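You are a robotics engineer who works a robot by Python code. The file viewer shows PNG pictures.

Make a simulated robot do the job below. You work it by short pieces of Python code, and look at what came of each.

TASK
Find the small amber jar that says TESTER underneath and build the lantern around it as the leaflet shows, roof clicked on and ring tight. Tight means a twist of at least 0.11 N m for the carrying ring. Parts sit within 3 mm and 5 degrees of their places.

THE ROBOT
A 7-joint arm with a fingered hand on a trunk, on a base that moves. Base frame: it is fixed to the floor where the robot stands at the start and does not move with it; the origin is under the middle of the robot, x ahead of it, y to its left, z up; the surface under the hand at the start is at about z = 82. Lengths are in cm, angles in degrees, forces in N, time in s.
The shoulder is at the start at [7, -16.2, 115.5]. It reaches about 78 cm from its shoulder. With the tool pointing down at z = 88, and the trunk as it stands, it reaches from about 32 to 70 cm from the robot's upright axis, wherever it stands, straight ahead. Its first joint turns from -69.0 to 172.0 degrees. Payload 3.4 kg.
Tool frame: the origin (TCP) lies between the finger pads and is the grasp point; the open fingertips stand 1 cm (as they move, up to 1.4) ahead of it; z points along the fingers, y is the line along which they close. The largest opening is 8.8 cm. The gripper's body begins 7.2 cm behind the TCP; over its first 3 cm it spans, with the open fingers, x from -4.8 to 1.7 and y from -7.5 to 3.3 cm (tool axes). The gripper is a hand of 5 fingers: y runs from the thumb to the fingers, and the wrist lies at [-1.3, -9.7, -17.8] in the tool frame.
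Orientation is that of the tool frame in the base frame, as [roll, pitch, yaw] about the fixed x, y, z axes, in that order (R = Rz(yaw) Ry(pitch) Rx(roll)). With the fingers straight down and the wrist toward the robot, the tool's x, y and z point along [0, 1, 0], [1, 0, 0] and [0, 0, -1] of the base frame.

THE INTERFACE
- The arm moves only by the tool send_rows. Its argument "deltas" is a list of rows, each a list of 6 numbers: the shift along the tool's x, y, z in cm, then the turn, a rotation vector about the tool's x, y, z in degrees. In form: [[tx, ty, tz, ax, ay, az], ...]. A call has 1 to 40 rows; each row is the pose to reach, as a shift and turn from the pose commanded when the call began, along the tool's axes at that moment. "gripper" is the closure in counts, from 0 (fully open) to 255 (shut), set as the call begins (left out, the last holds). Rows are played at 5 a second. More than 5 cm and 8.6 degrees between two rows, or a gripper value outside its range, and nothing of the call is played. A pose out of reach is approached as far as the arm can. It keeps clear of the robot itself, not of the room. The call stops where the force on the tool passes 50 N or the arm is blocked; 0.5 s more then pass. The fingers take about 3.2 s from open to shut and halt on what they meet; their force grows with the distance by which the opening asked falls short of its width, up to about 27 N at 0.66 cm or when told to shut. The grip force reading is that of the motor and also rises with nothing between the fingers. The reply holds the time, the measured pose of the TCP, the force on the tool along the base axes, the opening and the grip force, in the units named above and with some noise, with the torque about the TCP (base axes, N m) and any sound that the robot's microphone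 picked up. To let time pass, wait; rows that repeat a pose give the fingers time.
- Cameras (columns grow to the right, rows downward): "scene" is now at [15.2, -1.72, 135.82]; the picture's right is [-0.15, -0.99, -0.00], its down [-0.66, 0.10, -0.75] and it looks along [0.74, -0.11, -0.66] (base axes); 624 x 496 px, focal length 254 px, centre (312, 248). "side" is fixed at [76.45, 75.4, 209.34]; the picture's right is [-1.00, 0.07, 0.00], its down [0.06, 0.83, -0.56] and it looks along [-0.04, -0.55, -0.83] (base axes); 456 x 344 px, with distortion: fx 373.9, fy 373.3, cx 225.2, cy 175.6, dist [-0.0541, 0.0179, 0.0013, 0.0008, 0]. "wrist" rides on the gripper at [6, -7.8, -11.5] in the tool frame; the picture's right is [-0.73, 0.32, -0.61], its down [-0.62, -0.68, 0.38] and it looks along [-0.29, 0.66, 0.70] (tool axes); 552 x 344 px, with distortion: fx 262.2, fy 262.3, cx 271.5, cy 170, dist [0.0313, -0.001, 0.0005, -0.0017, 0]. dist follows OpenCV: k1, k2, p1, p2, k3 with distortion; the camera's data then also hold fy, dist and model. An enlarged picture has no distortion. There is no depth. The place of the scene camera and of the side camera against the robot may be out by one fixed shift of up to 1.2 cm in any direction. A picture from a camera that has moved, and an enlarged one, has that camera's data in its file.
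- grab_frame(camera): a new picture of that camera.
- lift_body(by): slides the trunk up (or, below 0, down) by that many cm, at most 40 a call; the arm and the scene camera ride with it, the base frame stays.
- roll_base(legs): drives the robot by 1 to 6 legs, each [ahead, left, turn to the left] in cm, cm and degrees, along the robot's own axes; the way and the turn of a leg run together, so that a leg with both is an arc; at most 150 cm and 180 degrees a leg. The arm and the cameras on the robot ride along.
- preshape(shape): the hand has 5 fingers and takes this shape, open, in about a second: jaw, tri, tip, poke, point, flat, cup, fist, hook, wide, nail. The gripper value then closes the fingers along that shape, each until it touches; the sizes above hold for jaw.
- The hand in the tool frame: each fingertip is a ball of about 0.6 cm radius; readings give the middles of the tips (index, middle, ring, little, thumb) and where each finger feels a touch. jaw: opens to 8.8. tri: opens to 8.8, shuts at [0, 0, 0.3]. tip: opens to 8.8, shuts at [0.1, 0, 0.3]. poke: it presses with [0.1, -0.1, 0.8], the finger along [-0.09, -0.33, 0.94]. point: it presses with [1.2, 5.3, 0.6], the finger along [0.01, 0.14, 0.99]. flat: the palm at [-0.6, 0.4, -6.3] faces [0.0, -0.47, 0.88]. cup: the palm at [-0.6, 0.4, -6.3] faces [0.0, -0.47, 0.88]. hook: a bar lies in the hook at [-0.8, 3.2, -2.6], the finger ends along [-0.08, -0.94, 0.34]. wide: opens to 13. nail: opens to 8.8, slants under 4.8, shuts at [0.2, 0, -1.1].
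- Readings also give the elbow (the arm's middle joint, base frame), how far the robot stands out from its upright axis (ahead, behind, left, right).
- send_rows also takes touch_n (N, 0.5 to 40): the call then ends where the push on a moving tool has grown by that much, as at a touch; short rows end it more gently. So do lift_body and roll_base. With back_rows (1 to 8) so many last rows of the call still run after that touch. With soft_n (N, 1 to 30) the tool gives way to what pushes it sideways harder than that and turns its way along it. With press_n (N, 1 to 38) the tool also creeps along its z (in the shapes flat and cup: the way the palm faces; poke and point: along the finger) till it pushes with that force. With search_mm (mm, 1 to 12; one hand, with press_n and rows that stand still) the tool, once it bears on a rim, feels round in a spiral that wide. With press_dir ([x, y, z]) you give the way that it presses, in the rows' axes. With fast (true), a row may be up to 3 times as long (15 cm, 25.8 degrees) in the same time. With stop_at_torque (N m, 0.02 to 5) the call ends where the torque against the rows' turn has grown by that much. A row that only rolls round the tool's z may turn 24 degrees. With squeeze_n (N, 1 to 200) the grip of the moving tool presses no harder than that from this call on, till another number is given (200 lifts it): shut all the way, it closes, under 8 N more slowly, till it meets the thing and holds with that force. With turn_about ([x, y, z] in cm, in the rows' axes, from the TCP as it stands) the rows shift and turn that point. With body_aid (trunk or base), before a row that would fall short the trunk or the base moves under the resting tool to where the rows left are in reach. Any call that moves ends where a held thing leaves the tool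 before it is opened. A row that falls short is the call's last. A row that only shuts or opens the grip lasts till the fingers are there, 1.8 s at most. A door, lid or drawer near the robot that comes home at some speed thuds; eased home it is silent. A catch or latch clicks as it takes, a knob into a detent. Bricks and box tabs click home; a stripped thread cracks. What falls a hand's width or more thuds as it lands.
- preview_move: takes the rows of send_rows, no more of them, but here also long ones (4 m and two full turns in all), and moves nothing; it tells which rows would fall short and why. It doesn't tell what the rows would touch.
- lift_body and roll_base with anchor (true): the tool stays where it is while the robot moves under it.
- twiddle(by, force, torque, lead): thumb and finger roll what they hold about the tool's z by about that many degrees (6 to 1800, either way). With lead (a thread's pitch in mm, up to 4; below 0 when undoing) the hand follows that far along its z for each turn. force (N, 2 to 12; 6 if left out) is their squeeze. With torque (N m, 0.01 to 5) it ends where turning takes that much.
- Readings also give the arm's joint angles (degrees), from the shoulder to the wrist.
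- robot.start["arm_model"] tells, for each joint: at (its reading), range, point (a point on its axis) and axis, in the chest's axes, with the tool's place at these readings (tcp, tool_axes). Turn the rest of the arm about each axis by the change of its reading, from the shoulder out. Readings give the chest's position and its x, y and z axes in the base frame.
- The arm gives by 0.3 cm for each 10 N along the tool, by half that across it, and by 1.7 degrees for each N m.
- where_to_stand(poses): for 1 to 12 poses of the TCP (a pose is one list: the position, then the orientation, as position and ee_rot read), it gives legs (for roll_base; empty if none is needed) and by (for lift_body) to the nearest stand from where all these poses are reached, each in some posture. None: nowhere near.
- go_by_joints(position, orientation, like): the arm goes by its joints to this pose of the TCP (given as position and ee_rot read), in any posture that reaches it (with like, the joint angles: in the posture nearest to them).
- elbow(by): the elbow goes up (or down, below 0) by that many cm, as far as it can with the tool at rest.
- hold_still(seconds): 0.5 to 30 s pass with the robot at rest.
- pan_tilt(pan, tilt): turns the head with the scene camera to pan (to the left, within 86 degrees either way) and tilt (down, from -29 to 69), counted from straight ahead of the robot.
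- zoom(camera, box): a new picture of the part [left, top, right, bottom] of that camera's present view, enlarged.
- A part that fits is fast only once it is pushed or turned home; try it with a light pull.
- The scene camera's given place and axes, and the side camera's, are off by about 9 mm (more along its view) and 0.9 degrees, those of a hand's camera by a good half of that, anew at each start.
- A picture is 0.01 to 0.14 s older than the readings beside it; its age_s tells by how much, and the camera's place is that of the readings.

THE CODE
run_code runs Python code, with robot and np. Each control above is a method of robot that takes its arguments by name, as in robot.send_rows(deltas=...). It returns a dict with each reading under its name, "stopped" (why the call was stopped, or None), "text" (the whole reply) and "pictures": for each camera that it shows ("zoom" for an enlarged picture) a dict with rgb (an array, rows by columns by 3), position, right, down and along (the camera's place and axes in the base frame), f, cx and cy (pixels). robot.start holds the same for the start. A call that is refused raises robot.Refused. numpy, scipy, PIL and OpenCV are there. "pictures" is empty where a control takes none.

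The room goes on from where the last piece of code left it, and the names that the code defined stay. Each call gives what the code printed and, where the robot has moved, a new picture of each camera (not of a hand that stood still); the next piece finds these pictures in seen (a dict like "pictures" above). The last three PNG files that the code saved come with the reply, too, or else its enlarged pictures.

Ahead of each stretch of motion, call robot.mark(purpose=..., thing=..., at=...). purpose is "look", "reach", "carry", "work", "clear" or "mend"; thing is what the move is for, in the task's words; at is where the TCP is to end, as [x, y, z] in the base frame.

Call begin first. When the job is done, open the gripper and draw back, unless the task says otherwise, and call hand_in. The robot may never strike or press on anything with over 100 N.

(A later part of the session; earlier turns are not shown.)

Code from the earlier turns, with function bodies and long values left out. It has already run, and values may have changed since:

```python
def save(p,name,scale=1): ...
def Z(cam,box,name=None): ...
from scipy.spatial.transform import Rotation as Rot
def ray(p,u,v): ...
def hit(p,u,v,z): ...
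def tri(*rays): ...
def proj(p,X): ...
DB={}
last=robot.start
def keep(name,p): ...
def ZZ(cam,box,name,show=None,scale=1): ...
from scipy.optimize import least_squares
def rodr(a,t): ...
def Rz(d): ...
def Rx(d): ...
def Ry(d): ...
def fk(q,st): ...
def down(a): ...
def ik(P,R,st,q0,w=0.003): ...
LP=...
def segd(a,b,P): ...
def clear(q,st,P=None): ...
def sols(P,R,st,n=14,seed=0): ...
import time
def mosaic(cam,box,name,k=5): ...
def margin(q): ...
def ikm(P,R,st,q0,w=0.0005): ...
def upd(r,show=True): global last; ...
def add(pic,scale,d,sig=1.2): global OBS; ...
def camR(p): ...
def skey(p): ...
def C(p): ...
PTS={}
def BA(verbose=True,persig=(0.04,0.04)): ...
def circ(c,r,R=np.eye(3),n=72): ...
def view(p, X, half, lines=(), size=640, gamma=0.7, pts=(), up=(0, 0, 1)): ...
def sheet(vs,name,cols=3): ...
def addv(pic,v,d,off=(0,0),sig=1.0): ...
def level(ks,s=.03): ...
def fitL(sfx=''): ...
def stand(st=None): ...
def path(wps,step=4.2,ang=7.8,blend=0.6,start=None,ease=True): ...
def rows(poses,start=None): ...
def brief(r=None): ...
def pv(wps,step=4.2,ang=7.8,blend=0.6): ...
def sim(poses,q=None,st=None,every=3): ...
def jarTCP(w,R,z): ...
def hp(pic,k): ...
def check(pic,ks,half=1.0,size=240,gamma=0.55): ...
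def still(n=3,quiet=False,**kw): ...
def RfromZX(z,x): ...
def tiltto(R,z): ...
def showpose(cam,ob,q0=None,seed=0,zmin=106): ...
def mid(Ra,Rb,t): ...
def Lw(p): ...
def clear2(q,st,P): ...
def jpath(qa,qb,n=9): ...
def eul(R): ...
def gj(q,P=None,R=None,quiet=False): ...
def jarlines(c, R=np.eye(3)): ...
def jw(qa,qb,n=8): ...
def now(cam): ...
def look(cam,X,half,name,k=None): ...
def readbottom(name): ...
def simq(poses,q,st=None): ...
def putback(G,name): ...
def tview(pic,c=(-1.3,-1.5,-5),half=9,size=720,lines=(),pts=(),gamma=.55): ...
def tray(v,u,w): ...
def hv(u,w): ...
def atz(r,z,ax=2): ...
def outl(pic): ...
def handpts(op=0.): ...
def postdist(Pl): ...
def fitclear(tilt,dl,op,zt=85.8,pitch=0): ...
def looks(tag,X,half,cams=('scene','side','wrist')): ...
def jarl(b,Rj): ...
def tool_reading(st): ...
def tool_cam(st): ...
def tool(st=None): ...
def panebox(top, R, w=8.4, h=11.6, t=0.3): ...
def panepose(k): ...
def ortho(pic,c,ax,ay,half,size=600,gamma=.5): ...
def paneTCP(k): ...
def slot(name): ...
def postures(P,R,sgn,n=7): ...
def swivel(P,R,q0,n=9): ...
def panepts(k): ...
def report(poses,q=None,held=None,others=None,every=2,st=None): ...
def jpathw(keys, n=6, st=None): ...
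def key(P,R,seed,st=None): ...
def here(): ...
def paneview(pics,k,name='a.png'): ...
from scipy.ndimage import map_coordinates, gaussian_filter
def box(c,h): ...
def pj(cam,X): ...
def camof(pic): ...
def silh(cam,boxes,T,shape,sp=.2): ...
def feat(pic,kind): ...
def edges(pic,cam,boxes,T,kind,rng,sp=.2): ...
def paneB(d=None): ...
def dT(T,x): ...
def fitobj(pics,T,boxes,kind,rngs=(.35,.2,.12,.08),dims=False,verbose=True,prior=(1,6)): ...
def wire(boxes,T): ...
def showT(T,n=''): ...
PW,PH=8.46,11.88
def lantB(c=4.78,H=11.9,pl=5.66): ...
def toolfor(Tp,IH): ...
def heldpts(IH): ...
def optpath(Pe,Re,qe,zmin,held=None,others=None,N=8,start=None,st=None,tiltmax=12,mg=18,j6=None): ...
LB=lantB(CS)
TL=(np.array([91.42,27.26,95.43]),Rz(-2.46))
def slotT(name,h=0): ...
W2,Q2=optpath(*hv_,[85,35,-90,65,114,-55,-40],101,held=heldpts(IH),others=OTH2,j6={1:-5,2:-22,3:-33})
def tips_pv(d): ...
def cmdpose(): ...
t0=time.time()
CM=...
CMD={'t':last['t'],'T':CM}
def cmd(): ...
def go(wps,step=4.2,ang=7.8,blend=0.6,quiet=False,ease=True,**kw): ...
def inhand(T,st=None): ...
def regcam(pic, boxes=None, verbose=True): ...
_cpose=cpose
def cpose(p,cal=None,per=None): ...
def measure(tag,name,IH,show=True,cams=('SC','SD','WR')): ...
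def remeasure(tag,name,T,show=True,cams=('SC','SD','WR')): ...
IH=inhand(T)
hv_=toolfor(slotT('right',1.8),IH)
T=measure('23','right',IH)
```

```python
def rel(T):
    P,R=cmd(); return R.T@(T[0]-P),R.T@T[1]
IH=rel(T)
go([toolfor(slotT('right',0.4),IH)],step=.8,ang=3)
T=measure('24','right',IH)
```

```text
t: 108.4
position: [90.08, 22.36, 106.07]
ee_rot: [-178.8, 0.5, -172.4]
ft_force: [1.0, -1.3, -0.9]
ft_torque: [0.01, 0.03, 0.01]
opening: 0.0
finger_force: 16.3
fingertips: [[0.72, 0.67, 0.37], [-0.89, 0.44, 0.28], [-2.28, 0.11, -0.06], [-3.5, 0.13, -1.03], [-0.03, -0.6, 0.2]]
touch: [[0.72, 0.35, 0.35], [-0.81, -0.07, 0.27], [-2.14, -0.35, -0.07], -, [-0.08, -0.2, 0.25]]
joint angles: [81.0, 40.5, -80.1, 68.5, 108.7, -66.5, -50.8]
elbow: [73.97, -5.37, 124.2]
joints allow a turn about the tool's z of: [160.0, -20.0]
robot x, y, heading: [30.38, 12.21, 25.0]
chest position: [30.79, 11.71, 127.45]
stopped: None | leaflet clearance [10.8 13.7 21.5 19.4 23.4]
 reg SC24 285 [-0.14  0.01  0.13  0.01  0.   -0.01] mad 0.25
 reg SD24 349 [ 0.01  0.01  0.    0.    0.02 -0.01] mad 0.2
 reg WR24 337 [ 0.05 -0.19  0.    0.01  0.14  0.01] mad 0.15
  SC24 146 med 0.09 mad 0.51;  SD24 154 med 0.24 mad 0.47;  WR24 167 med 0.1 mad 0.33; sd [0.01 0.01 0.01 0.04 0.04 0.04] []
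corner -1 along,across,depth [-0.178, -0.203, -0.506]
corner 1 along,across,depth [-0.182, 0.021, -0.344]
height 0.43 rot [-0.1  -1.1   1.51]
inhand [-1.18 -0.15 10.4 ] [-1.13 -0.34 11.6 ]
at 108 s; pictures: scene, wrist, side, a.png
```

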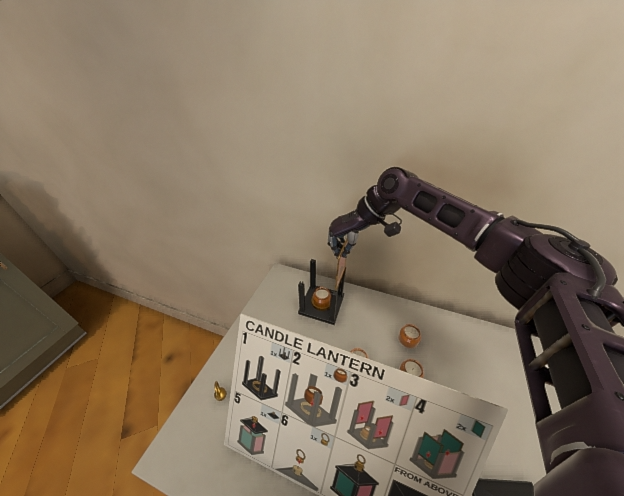

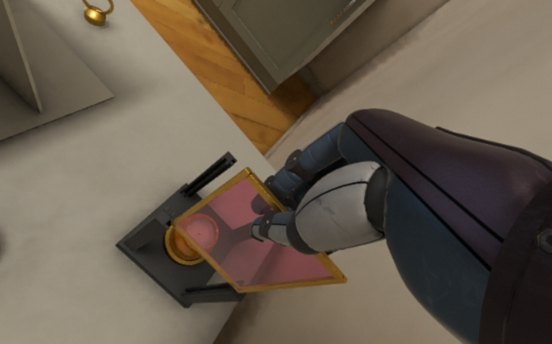

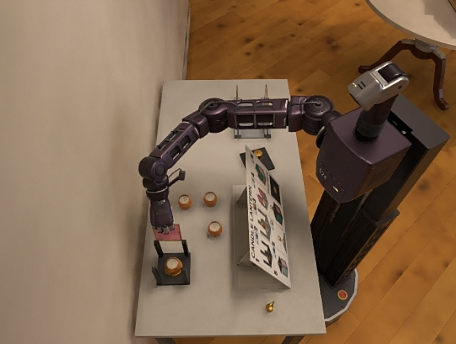

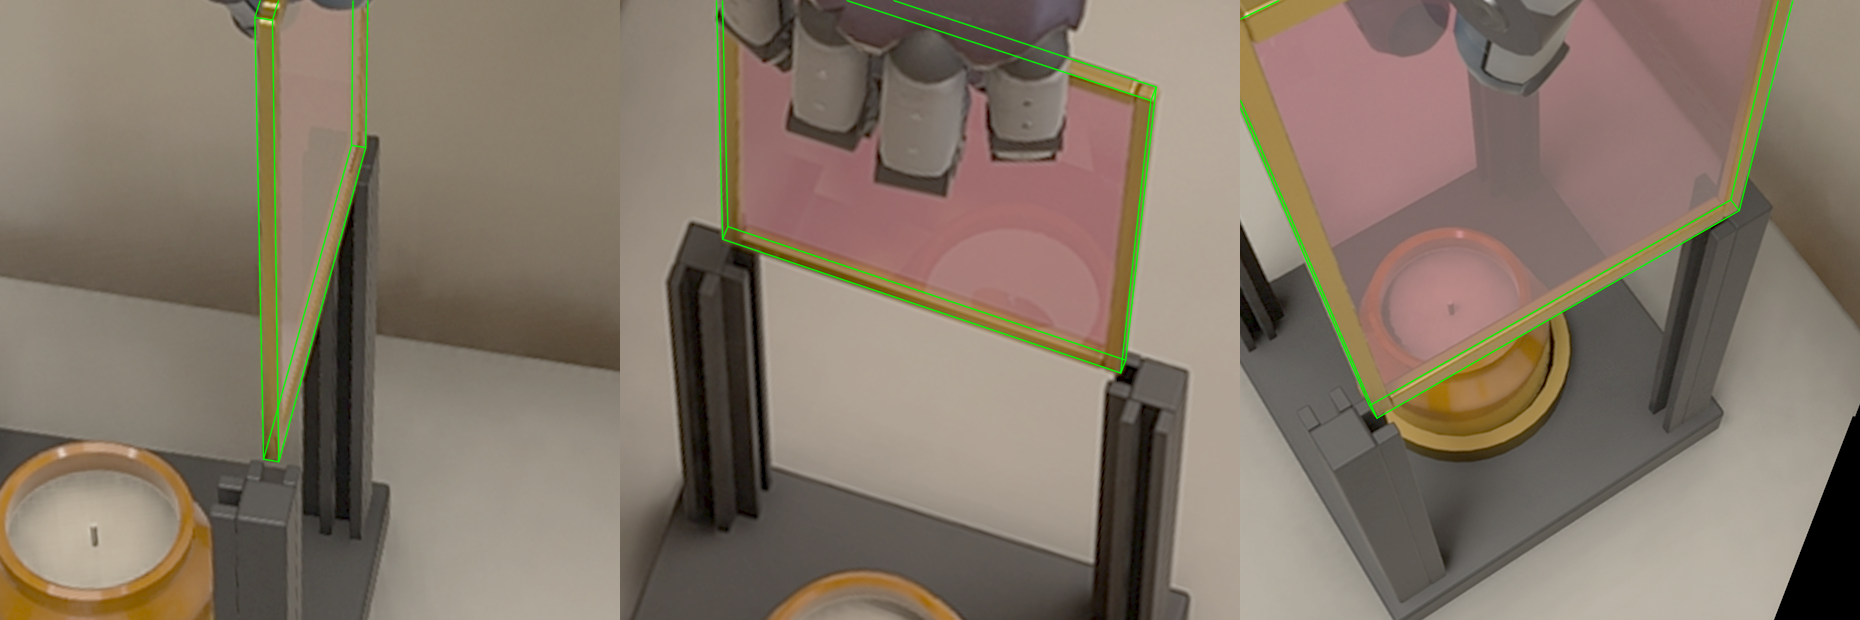

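```python
IH=rel(T)
go([toolfor(slotT('right',0.3),IH)],step=.2,ang=.8,squeeze_n=200)
T=measure('25','right',IH)
```

```text
t: 109.5
position: [90.12, 22.44, 106.06]
ee_rot: [-178.8, -0.4, -171.2]
ft_force: [0.1, -0.2, -1.4]
ft_torque: [0.0, 0.0, -0.01]
opening: 0.0
finger_force: 27.1
fingertips: [[0.51, 0.59, 0.31], [-0.89, 0.44, 0.28], [-2.32, 0.1, -0.22], [-3.53, 0.03, -1.12], [-0.05, -0.51, 0.37]]
touch: [[0.61, 0.36, 0.39], [-0.86, -0.08, 0.35], [-2.17, -0.32, -0.24], -, [-0.13, -0.1, 0.32]]
joint angles: [80.9, 39.5, -79.7, 66.3, 109.7, -68.1, -52.7]
elbow: [74.3, -5.16, 123.85]
joints allow a turn about the tool's z of: [160.0, -20.0]
robot x, y, heading: [30.38, 12.21, 25.0]
chest position: [30.8, 11.7, 127.45]
stopped: None | leaflet clearance [10.7 13.7 21.7 19.8 23.6]
 reg SC25 288 [-0.13  0.01  0.13  0.01  0.   -0.01] mad 0.26
 reg SD25 357 [ 0.01  0.01  0.    0.    0.02 -0.  ] mad 0.2
 reg WR25 354 [ 0.08 -0.05  0.06  0.05  0.02 -0.01] mad 0.13
  SC25 147 med 0.2 mad 0.54;  SD25 152 med 0.29 mad 0.43;  WR25 163 med 0.04 mad 0.32; sd [0.01 0.01 0.01 0.04 0.04 0.05] []
corner -1 along,across,depth [-0.17, -0.261, -0.499]
corner 1 along,across,depth [-0.18, 0.117, -0.348]
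height 0.42 rot [ 0.46 -1.02  2.56]
inhand [-1.38 -0.11 10.27] [-0.8  -1.1  13.74]
at 110 s; pictures: scene, wrist, side, a.png
```

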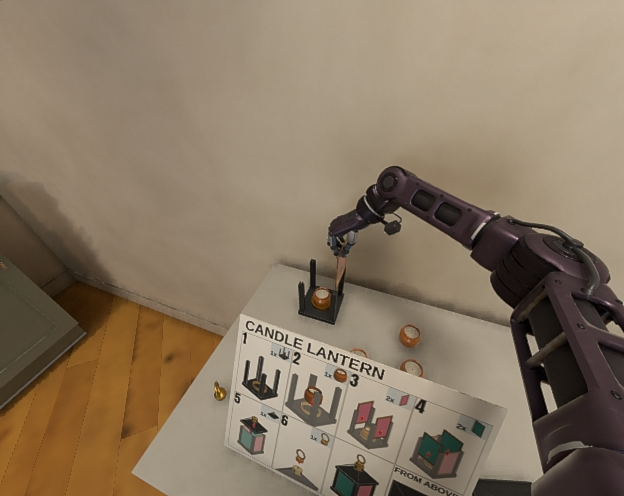

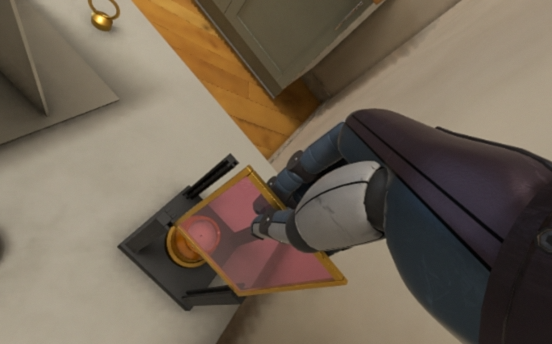

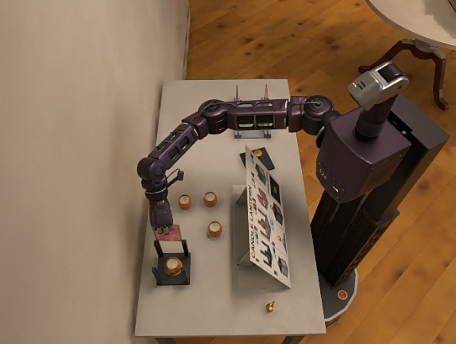

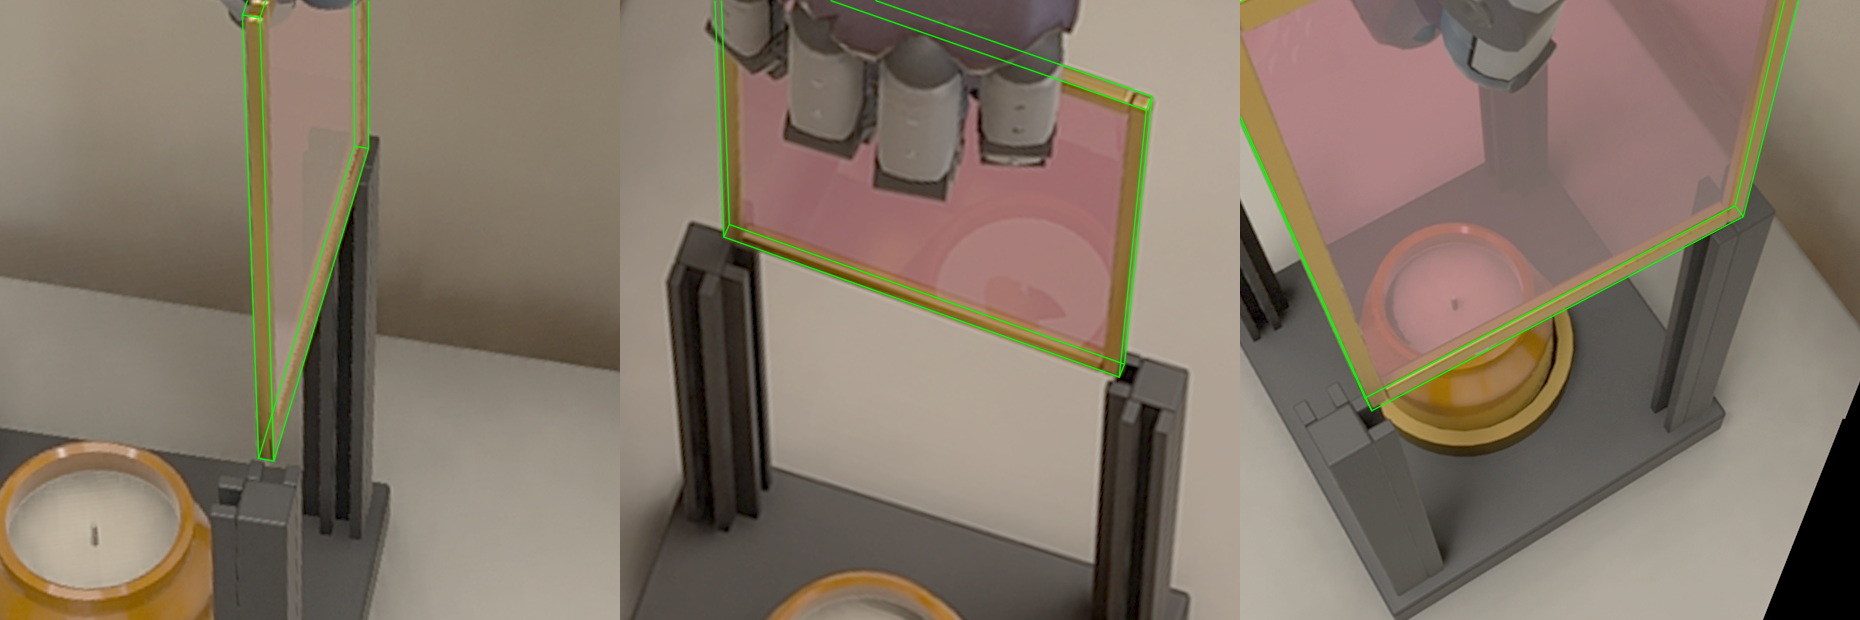

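```python
IH=rel(T)
go([toolfor(slotT('right',0.25),IH)],step=.2,ang=1)
T=measure('26','right',IH)
```

```text
t: 110.8
position: [90.01, 22.38, 105.83]
ee_rot: [-179.5, -1.2, -168.5]
ft_force: [1.4, -0.2, -0.5]
ft_torque: [-0.01, 0.03, 0.0]
opening: 0.0
finger_force: 26.9
fingertips: [[0.51, 0.59, 0.31], [-0.89, 0.44, 0.28], [-2.32, 0.1, -0.22], [-3.53, 0.03, -1.12], [-0.05, -0.51, 0.37]]
touch: [[0.64, 0.39, 0.5], [-0.76, 0.08, 0.28], [-2.19, -0.24, -0.18], -, [-0.09, -0.13, 0.34]]
joint angles: [80.4, 38.3, -78.8, 63.2, 111.5, -70.6, -57.1]
elbow: [74.15, -4.49, 124.03]
joints allow a turn about the tool's z of: [160.0, -20.0]
robot x, y, heading: [30.38, 12.21, 25.0]
chest position: [30.8, 11.71, 127.45]
stopped: None | leaflet clearance [10.5 13.5 21.7 20.3 23.8]
 reg SC26 294 [-0.13  0.01  0.12  0.01  0.   -0.02] mad 0.26
 reg SD26 339 [ 0.01  0.01  0.    0.    0.01 -0.01] mad 0.19
 reg WR26 369 [ 0.12 -0.09  0.1   0.11 -0.03 -0.03] mad 0.26
  SC26 164 med 0.21 mad 0.48;  SD26 151 med 0.24 mad 0.47;  WR26 169 med 0.08 mad 0.36; sd [0.01 0.01 0.01 0.04 0.04 0.05] []
corner -1 along,across,depth [-0.011, -0.022, -0.195]
corner 1 along,across,depth [-0.011, -0.028, -0.175]
height 0.19 rot [ 0.01 -0.14 -0.04]
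inhand [-1.44 -0.15 10.21] [-0.8  -1.19 13.92]
at 111 s; pictures: scene, wrist, side, a.png
```

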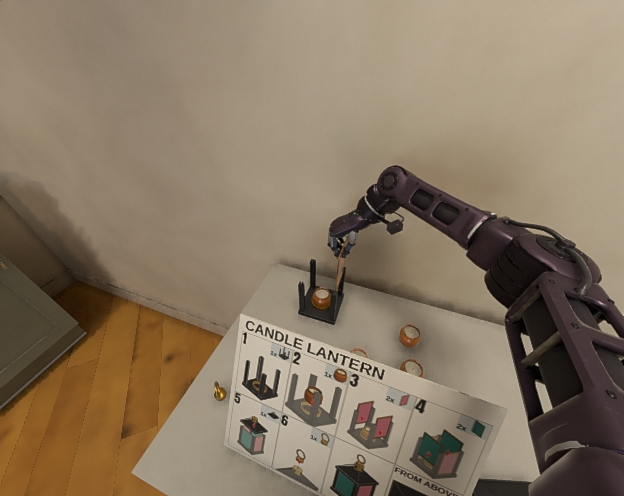

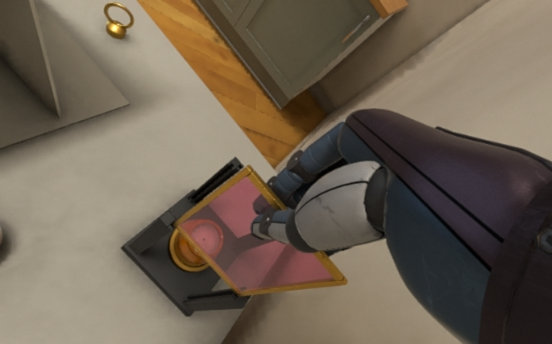

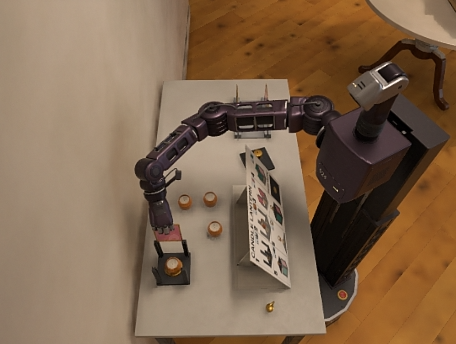

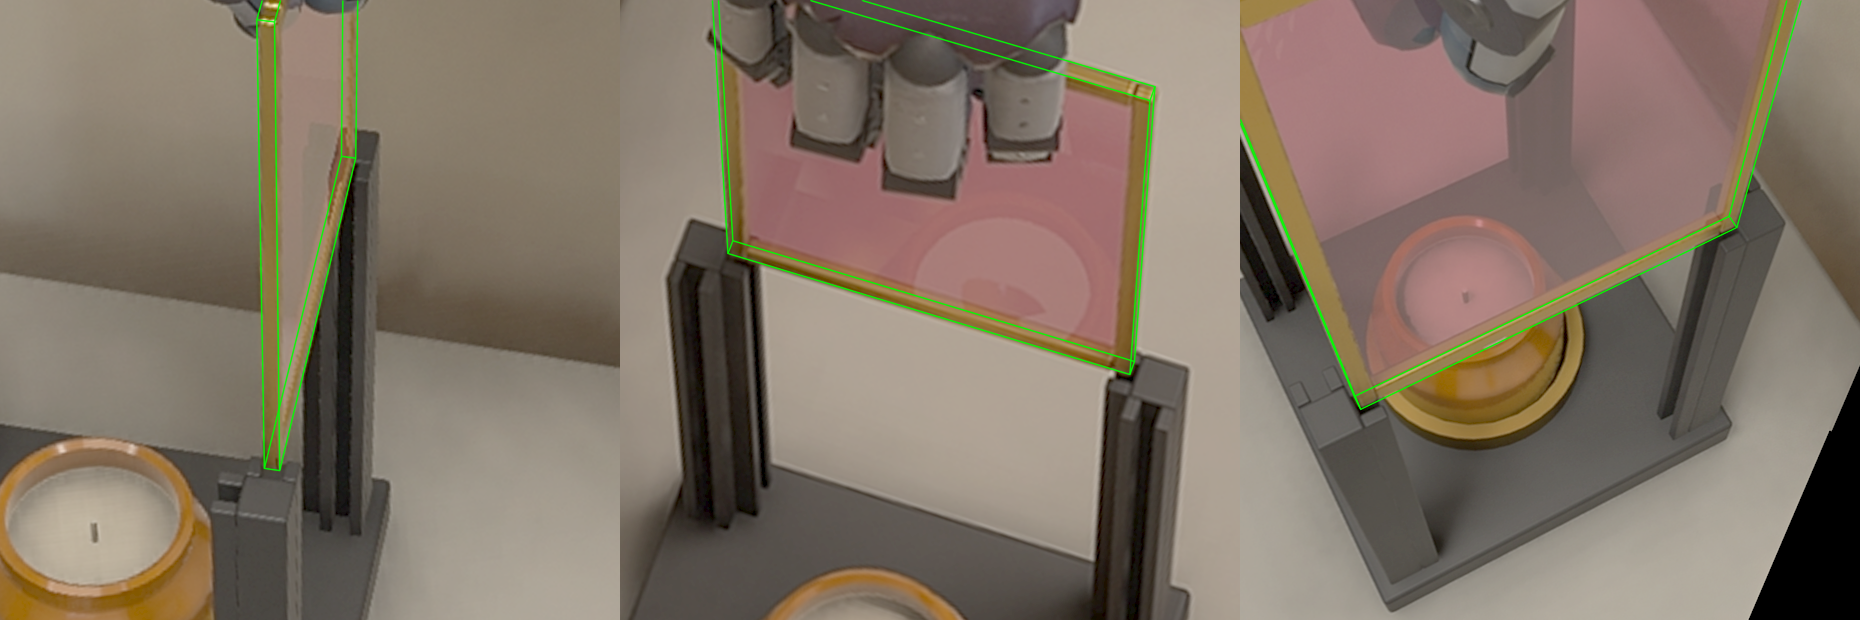

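```python
IH=rel(T)
robot.mark(purpose='work',thing='pink pane into the right-hand grooves',at=toolfor(slotT('right',-11.9),IH)[0].tolist())
go([toolfor(slotT('right',-1.2),IH)],step=.3,touch_n=3)
if last['stopped'] is None:
    go([toolfor(slotT('right',-11.3),IH)],step=.6,touch_n=4)
T=measure('27','right',IH)
```

```text
t: 112.6
position: [90.13, 22.41, 104.51]
ee_rot: [-179.6, -1.7, -168.4]
ft_force: [0.1, 0.4, -0.5]
ft_torque: [-0.01, -0.01, -0.03]
opening: 0.0
finger_force: 27.1
fingertips: [[0.51, 0.59, 0.31], [-0.81, 0.33, 0.32], [-2.32, 0.1, -0.22], [-3.53, 0.03, -1.12], [-0.05, -0.51, 0.37]]
touch: [[0.56, 0.38, 0.31], [-0.72, 0.04, 0.3], [-2.24, -0.2, -0.07], -, [-0.03, -0.1, 0.28]]
joint angles: [78.9, 37.7, -78.6, 61.9, 111.4, -70.0, -58.3]
elbow: [74.3, -3.89, 123.29]
joints allow a turn about the tool's z of: [160.0, -20.0]
robot x, y, heading: [30.38, 12.21, 25.0]
chest position: [30.8, 11.71, 127.45]
stopped: None | leaflet clearance [10.  12.9 21.6 19.9 23.9]
t: 117.2
position: [90.12, 22.36, 94.52]
ee_rot: [-179.6, -1.6, -168.5]
ft_force: [2.4, -0.4, -0.2]
ft_torque: [-0.02, -0.04, -0.06]
opening: 0.0
finger_force: 27.1
fingertips: [[0.51, 0.59, 0.31], [-0.81, 0.33, 0.32], [-2.2, 0.12, -0.19], [-3.53, 0.03, -1.12], [0.06, -0.48, 0.35]]
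touch: [[0.6, 0.24, 0.3], [-0.8, -0.03, 0.32], [-2.08, -0.29, -0.17], -, [0.04, -0.18, 0.31]]
joint angles: [68.8, 32.9, -78.7, 52.1, 111.3, -63.3, -69.0]
elbow: [73.3, -2.16, 118.32]
joints allow a turn about the tool's z of: [170.0, -20.0]
robot x, y, heading: [30.38, 12.21, 25.0]
chest position: [30.89, 11.65, 127.53]
stopped: None | leaflet clearance [ 6.2  8.5 22.5 18.1 24.5]
 reg SC27 266 [-0.17  0.01  0.17 -0.    0.   -0.01] mad 0.24
 reg SD27 250 [0.   0.01 0.   0.01 0.01 0.  ] mad 0.17
 reg WR27 347 [ 0.07 -0.01  0.15  0.12 -0.1  -0.02] mad 0.26
  SC27 77 med -0.2 mad 0.4;  SD27 49 med 0.24 mad 0.47;  WR27 118 med 0.1 mad 0.13; sd [0.01 0.01 0.01 0.04 0.09 0.11] []
corner -1 along,across,depth [0.237, 0.069, 0.029]
corner 1 along,across,depth [0.236, -0.024, -0.027]
height -11.19 rot [ 0.52  0.38 -0.63]
inhand [-1.15 -0.1  10.14] [-0.44 -1.16 13.29]
at 117 s; pictures: scene, wrist, side, a.png
```

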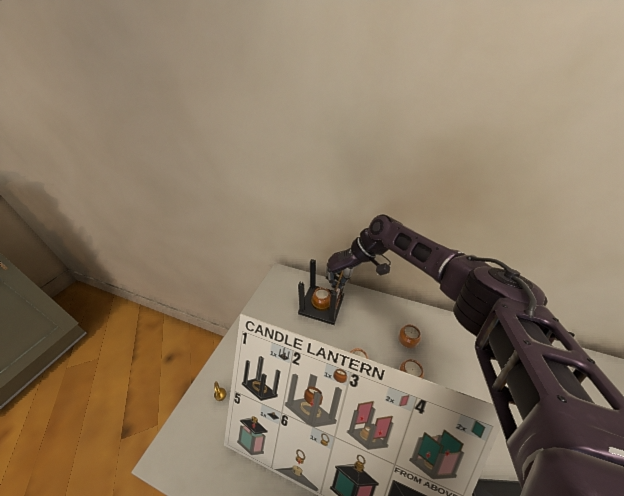

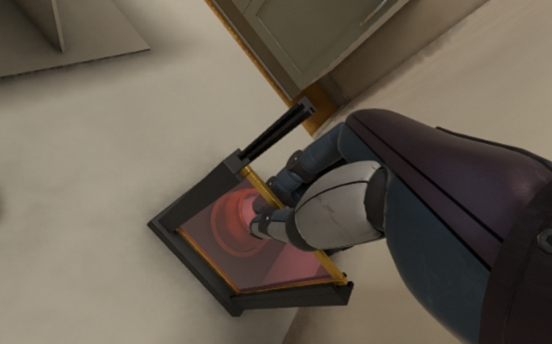

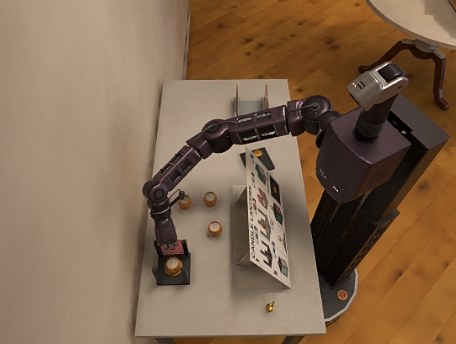

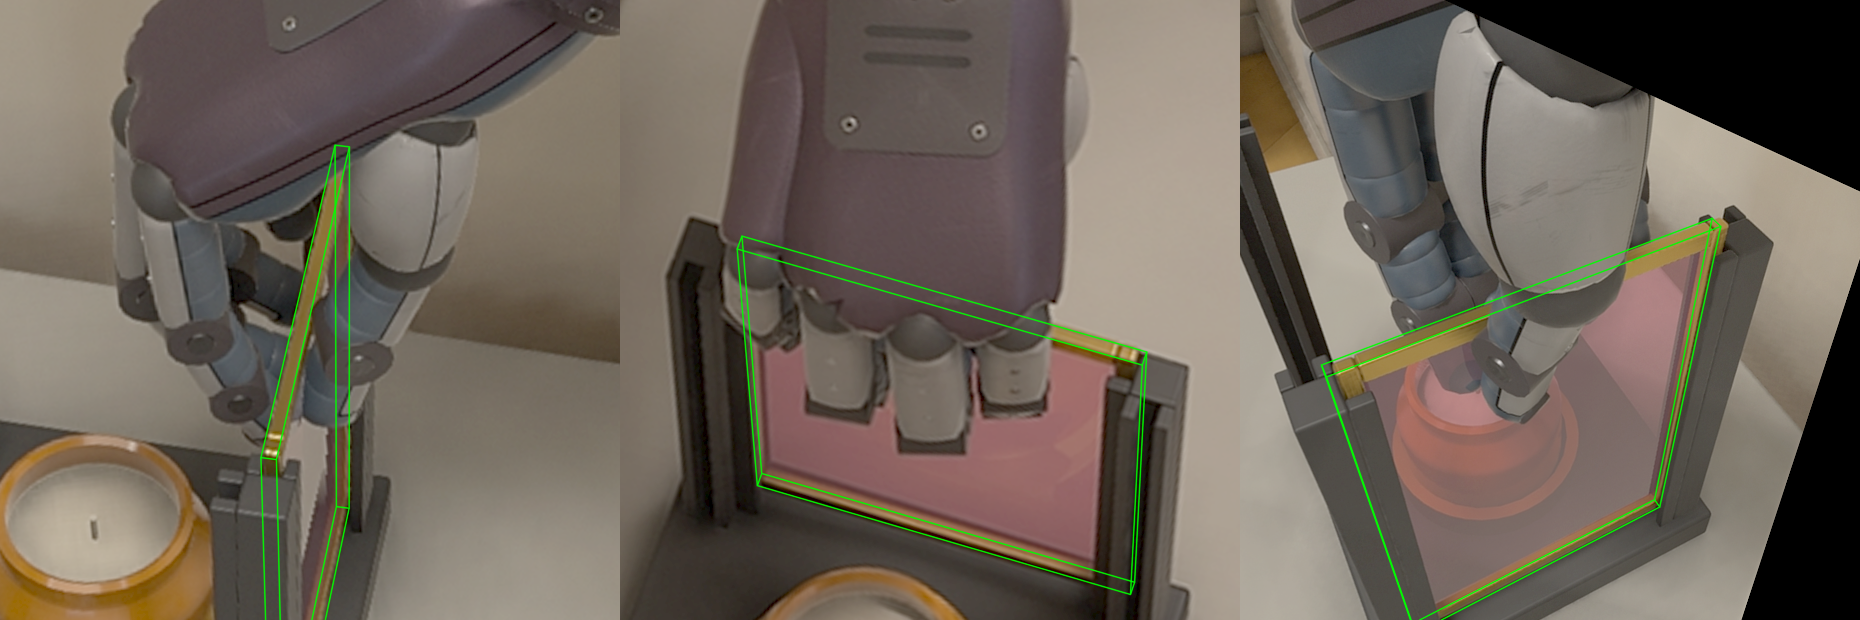

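```python
P,R=toolfor(slotT('right',-12.3),IH)
go([(P+[.05,0,0],R)],step=.3,touch_n=5)
print('depth by command',(cmd()[0]+cmd()[1]@IH[0]-TL[0])[2])
if (cmd()[0]+cmd()[1]@IH[0]-TL[0])[2]<-11.5:
    P0,R0=cmd()
    robot.mark(purpose='clear',thing='pink pane',at=(P0+[0,0,6]).tolist())
    still(1,gripper=175,quiet=True); print(last['opening'])
    go([(P0+[0,0,6],R0)],step=3)
    looks('28',TL[0]-[0,0,5],10,('scene','side'))
    sheet([view(p,TL[0]-[0,0,5],9,(),700,.55) for p in('SC28','SD28')],'a.png')
    showT(fitobj(['SD28'],TL,LB,'dark',(.2,.12,.08)))
```

```text
t: 119.1
position: [90.24, 22.41, 93.82]
ee_rot: [-179.6, -1.7, -168.4]
ft_force: [1.0, -0.9, 1.3]
ft_torque: [-0.03, 0.02, -0.05]
opening: 0.0
finger_force: 27.1
fingertips: [[0.51, 0.59, 0.31], [-0.81, 0.33, 0.32], [-2.2, 0.12, -0.19], [-3.53, 0.03, -1.12], [0.06, -0.48, 0.35]]
touch: [[0.63, 0.33, 0.37], [-0.68, 0.04, 0.23], [-2.11, -0.21, -0.22], -, [-0.03, -0.21, 0.27]]
joint angles: [68.0, 31.9, -78.2, 50.0, 111.3, -63.3, -70.5]
elbow: [73.03, -1.44, 117.64]
joints allow a turn about the tool's z of: [170.0, -20.0]
robot x, y, heading: [30.37, 12.21, 25.0]
chest position: [30.66, 11.57, 127.49]
stopped in row 5: the force on the tool changed by as much as was asked; the commanded pose now lies on the row's line, as far along as the tool got
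stopped: stopped in row 5: the force on the tool changed by as much as was asked; the commanded pose now lies on the row's line, as far along as the tool got | leaflet clearance [ 5.7  7.9 22.6 18.1 24.6]
depth by command -12.040853992296974
2.82
t: 121.5
position: [90.06, 22.52, 99.74]
ee_rot: [-179.6, -1.7, -168.4]
ft_force: [0.0, -0.2, 0.6]
ft_torque: [0.02, 0.0, 0.02]
opening: 2.84
finger_force: 0.1
fingertips: [[0.51, 2.07, 0.27], [-0.85, 2.01, 0.28], [-2.36, 2.01, 0.01], [-3.59, 2.21, -0.93], [-0.01, -2.12, 0.2]]
joint angles: [73.2, 35.8, -77.1, 58.6, 109.6, -67.1, -62.3]
elbow: [73.35, -3.16, 120.38]
joints allow a turn about the tool's z of: [160.0, -20.0]
robot x, y, heading: [30.38, 12.21, 25.0]
chest position: [30.67, 11.59, 127.49]
stopped: None | leaflet clearance [ 8.  10.4 21.4 18.3 23.6]
  SD28 294 med 0.01 mad 0.02; sd [0.01 0.04 0.08 0.2  0.09 0.06] []
 [91.44 27.21 95.36] [ 0.16  0.01 -2.42]
at 122 s; pictures: scene, wrist, side, a.png
```

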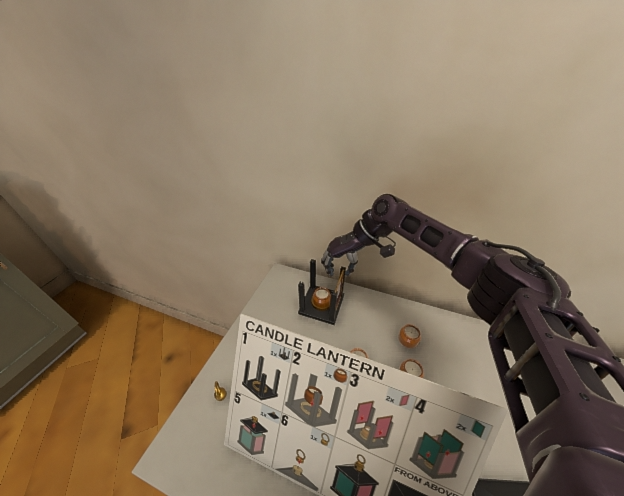

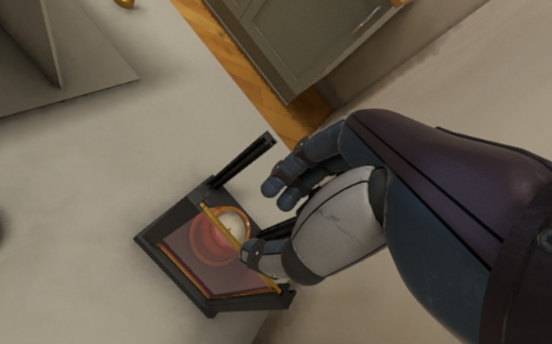

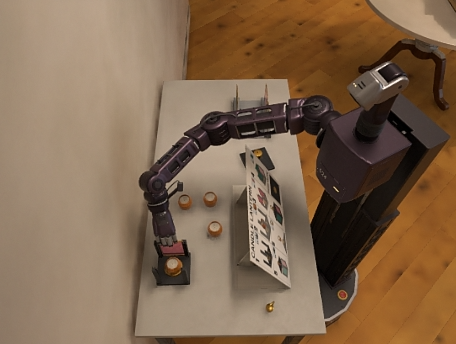

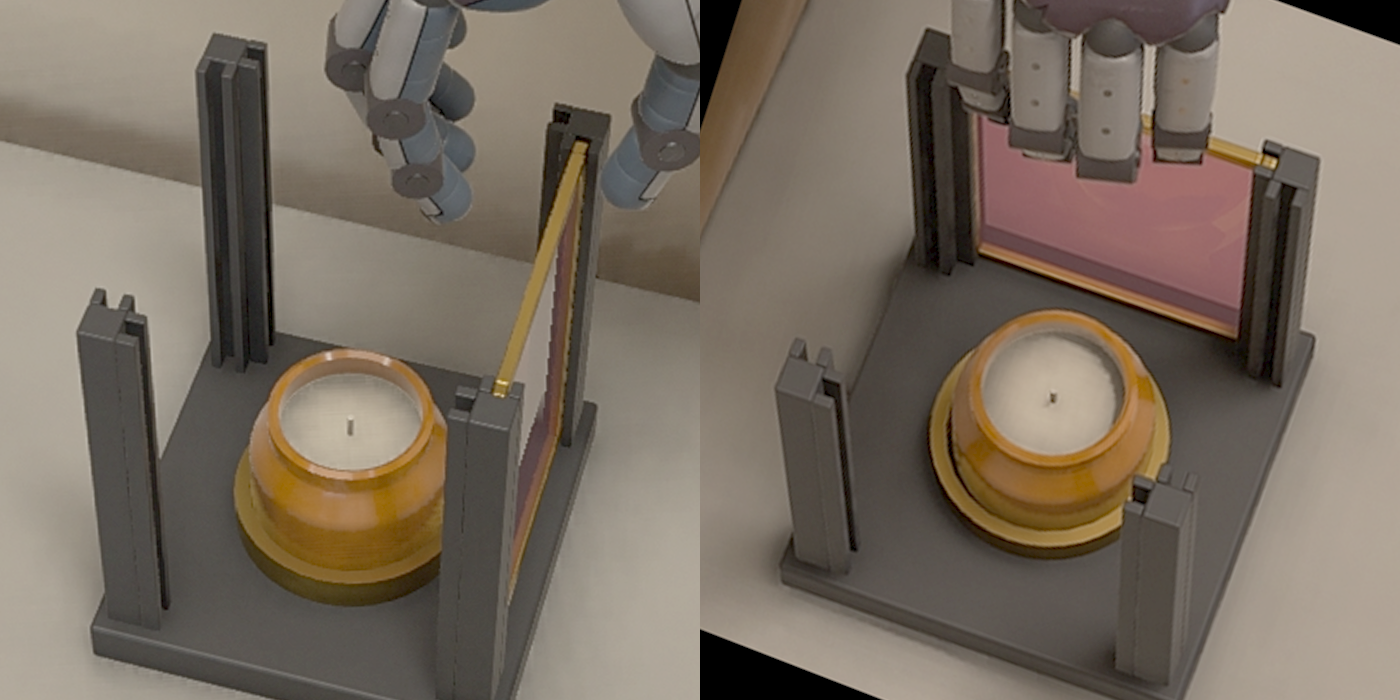

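```python
IH0=(np.array([-1.05,-0.2,10.38]),Rz(13))
def paneT(k):
    c,_=panepose(k); return c-[0,0,PH],down(-3.65)
def best(P,R,st,n=10):
    rs=np.random.RandomState(1); out=[]
    for i in range(n):
        s=1 if i%2 else -1
        q,e=ikm(P,R,st,np.array([60,95,-110,80,60 if s>0 else 110,35*s,30 if s>0 else -20.])+rs.randn(7)*20)
        if e<.1: out.append((round(margin(q)),q.round().astype(int).tolist(),round(clear2(q,st,LP),1)))
    return [max([o for o in out if np.sign(o[1][5])==s],default=None) for s in(1,-1)]
for h in (25,10,-5,-20):
    for k in ('p1','g1','g2'): print(h,k,best(*toolfor(paneT(k),IH0),(30.6,11.9,h,127.5)))
for h in (30,35,40): print(h,best(*toolfor(slotT('left',-11.9),IH0),(30.6,11.9,h,127.5)),best(*toolfor(slotT('left',2),IH0),(30.6,11.9,h,127.5)))
```

```text
25 p1 [(9, [86, 138, -138, 64, -7, 48, 72], np.float64(22.3)), (1, [97, 146, -124, 64, 143, -53, -92], np.float64(22.3))]
25 g1 [(6, [1, 100, -130, 100, 93, 75, 8], np.float64(20.5)), None]
25 g2 [(14, [95, 125, -133, 56, -23, 45, 92], np.float64(22.0)), (17, [105, 130, -125, 56, 136, -50, -78], np.float64(21.9))]
10 p1 [(27, [21, 105, -119, 76, 61, 54, 34], np.float64(24.7)), (16, [95, 131, -126, 76, 140, -44, -84], np.float64(24.7))]
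10 g1 [(33, [23, 114, -114, 108, 75, 37, 7], np.float64(24.7)), (12, [79, 135, -128, 108, 140, -18, -77], np.float64(24.7))]
10 g2 [(43, [27, 100, -98, 66, 30, 38, 65], np.float64(24.4)), (16, [121, 119, -131, 66, 116, -50, -63], np.float64(24.5))]
-5 p1 [(43, [39, 104, -99, 82, 11, 31, 66], np.float64(27.9)), (19, [94, 112, -128, 82, 139, -37, -78], np.float64(27.9))]
-5 g1 [(32, [41, 110, -101, 112, 35, 9, 39], np.float64(26.1)), (25, [78, 116, -122, 112, 115, -16, -49], np.float64(26.1))]
-5 g2 [(44, [63, 89, -103, 68, -27, 33, 104], np.float64(27.8)), (13, [34, 89, -73, 69, 151, -33, -75], np.float64(27.8))]
-20 p1 [(49, [61, 90, -98, 83, -38, 32, 106], np.float64(31.6)), (23, [85, 90, -122, 83, 141, -32, -74], np.float64(31.6))]
-20 g1 [(33, [-26, 105, -28, 111, 31, 3, 48], np.float64(26.1)), (33, [71, 96, -110, 111, 95, -18, -26], np.float64(26.1))]
-20 g2 [(24, [85, 68, -123, 64, -30, 32, 110], np.float64(31.3)), (40, [60, 70, -84, 64, 124, -39, -57], np.float64(31.3))]
30 [(18, [83, 21, -123, 38, -22, 50, 98], np.float64(9.5)), (18, [75, 24, -95, 38, 127, -55, -72], np.float64(7.3))] [(26, [100, 28, -121, 54, -32, 55, 114], np.float64(15.5)), (23, [96, 30, -109, 54, 136, -58, -61], np.float64(14.4))]
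35 [(27, [83, 31, -118, 47, -30, 46, 103], np.float64(10.0)), (28, [76, 33, -98, 48, 128, -51, -69], np.float64(8.2))] [(27, [100, 38, -116, 60, -40, 54, 119], np.float64(15.1)), (24, [96, 39, -107, 60, 132, -57, -57], np.float64(14.3))]
40 [(24, [86, 39, -123, 54, -26, 42, 101], np.float64(11.0)), (33, [77, 42, -101, 54, 130, -48, -68], np.float64(9.0))] [(27, [100, 47, -113, 66, -46, 54, 123], np.float64(14.8)), (25, [96, 48, -106, 66, 128, -56, -55], np.float64(14.2))]
at 122 s; pictures: none, as the robot has not moved
```

```python
g,RG=toolfor(paneT('p1'),IH0)
robot.mark(purpose='reach',thing='second pink pane',at=g.tolist())
upd(robot.roll_base(legs=[[0,0,-15]]),False); brief()
OTH=np.vstack([panepts(k) for k in('p1','g1','g2')])
W,Q=optpath(g+[0,0,6],RG,[30,110,-115,80,60,50,34],101,others=OTH)
print(Q.round())
qe=report(path(W+[(g,RG)]),others=OTH); pv(W+[(g,RG)]);
```

```text
t: 123.0
position: [90.88, 6.87, 99.73]
ee_rot: [-179.5, -1.9, 176.5]
ft_force: [-0.2, -0.1, 0.9]
ft_torque: [0.0, 0.0, 0.0]
opening: 2.82
finger_force: 0.1
fingertips: [[0.51, 2.07, 0.27], [-0.85, 2.01, 0.28], [-2.36, 2.01, 0.01], [-3.59, 2.21, -0.93], [-0.01, -2.12, 0.2]]
joint angles: [73.2, 35.7, -77.1, 58.4, 109.6, -67.2, -62.4]
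elbow: [68.81, -13.91, 120.44]
robot x, y, heading: [30.6, 11.48, 9.9]
chest position: [30.66, 11.58, 127.49]
stopped: None | leaflet clearance [ 8.9 10.4 23.3 17.8 24.6]
cost 63.1 end [  21.  116. -113.   83.   51.   51.   41.] err 0.02 maxtilt 12.0
[[  70.   52.  -76.   77.  105.  -57.  -49.]
 [  66.   68.  -75.   93.   99.  -46.  -36.]
 [  59.   83.  -76.  105.   92.  -33.  -23.]
 [  52.   98.  -78.  113.   83.  -18.  -10.]
 [  42.  112.  -83.  116.   73.   -2.    4.]
 [  33.  120.  -91.  112.   63.   17.   17.]
 [  25.  122. -101.  100.   55.   36.   30.]
 [  21.  116. -113.   83.   51.   51.   41.]]
 0 [ 90.4   5.  100.1] [ 74  40 -80  64 111 -63 -59] e0.0 m17 leaf 10.3 lant 13.5 oth 28.9
 2 [ 88.1  -2.4 101. ] [ 72  59 -81  84 105 -50 -44] e0.0 m30 leaf 12.8 lant 21.2 oth 24.9
 4 [ 84.4  -9.6 101. ] [ 68  76 -82  99  97 -38 -30] e0.0 m43 leaf 9.5 lant 28.6 oth 24.1
 6 [ 79.8 -16.3 101. ] [ 65  91 -86 110  87 -26 -17] e0.0 m34 leaf 9.7 lant 35.8 oth 24.2
 8 [ 74.6 -22.6 101. ] [ 63 104 -92 115  81 -16  -8] e0.0 m28 leaf 13.2 lant 43.1 oth 19.0
10 [ 69.1 -28.6 101. ] [  69  116 -102  116   97  -12  -25] e0.0 m28 leaf 18.6 lant 50.4 oth 12.3
12 [ 63.5 -34.5 101. ] [  85  128 -111  111  113  -23  -48] e0.0 m19 leaf 24.7 lant 55.7 oth 5.9
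14 [ 57.4 -39.9 100.8] [  89  135 -111  101  124  -35  -62] e0.0 m12 leaf 24.7 lant 55.7 oth 4.1
16 [ 51.2 -44.4  99. ] [  89  135 -113   87  132  -46  -73] e0.0 m11 leaf 24.7 lant 55.7 oth 0.5
18 [ 49.5 -45.5  94.1] [  94  132 -123   78  137  -45  -81] e0.0 m14 leaf 24.7 lant 55.7 oth -3.9
19 [ 49.5 -45.5  92.9] [  96  131 -126   76  138  -44  -83] e0.0 m15 leaf 24.7 lant 55.7 oth -3.6
20 rows: every row is in reach
fingertips at the last pose, as now bent (base frame): [[51.3, -44.8, 92.4], [51.5, -46.2, 92.4], [51.7, -47.6, 92.7], [52.1, -48.8, 93.8], [47.3, -46.0, 92.5]]
at 123 s; pictures: scene, wrist, side
```

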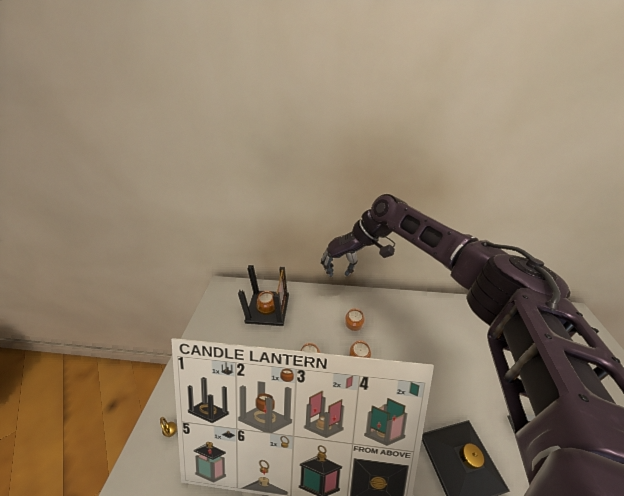

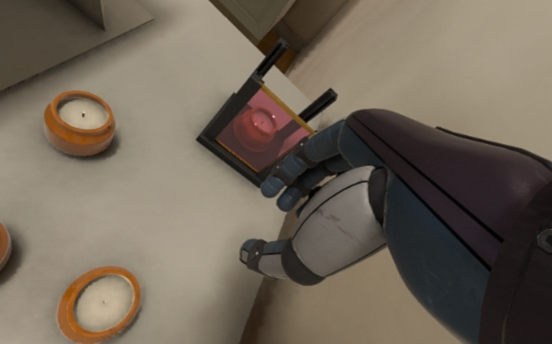

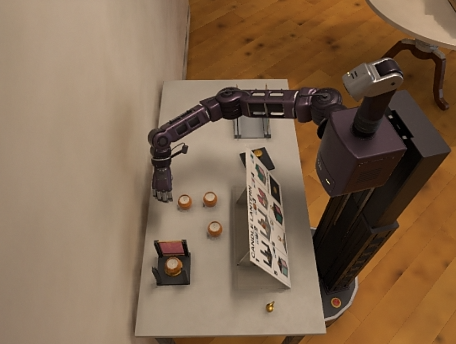

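```python
look('scene',PTS['stud']-[0,0,4],9,'SC29roof'); look('scene',TL[0]-[0,0,5],10,'SC29')
W,Q=optpath(g+[0,0,5.5],RG,[92,133,-120,84,134,-46,-76],101,others=OTH,mg=14,j6={4:-28,5:-26,6:-30})
r=simq(path(W+[(g,RG)]),np.array(last['joint angles'])); print(r)
assert r[2]>8 and r[3]<.1
go(W,gripper=160)
mosaic('wrist',[60,140,400,344],'WR30',3)
paneview(['WR30'],'p1')
```

```text
cost 41.8 end [  83.  133. -116.   82.  144.  -45.  -81.] err 0.01 maxtilt 12.0
(array([  94.3 ,  130.79, -126.19,   76.47,  140.71,  -43.57,  -84.38]), np.float64(10.1), 15, np.float64(0.0), 20)
t: 128.0
position: [49.54, -45.5, 98.46]
ee_rot: [179.7, 0.0, 99.7]
ft_force: [0.2, -0.5, -0.3]
ft_torque: [-0.01, 0.02, -0.05]
opening: 3.22
finger_force: 0.1
fingertips: [[0.5, 2.25, 0.25], [-0.93, 2.34, 0.3], [-2.28, 2.28, -0.01], [-3.55, 2.41, -0.95], [0.02, -2.34, 0.18]]
joint angles: [84.1, 133.5, -114.8, 83.3, 140.5, -45.6, -79.0]
elbow: [25.02, -30.06, 128.62]
joints allow a turn about the tool's z of: [70.0, -50.0]
robot x, y, heading: [30.6, 11.47, 9.9]
chest position: [30.41, 11.45, 127.45]
stopped: None | leaflet clearance [24.8 43.1 38.8 39.2 41.4]
at 128 s; pictures: scene, wrist, side, a.png
```

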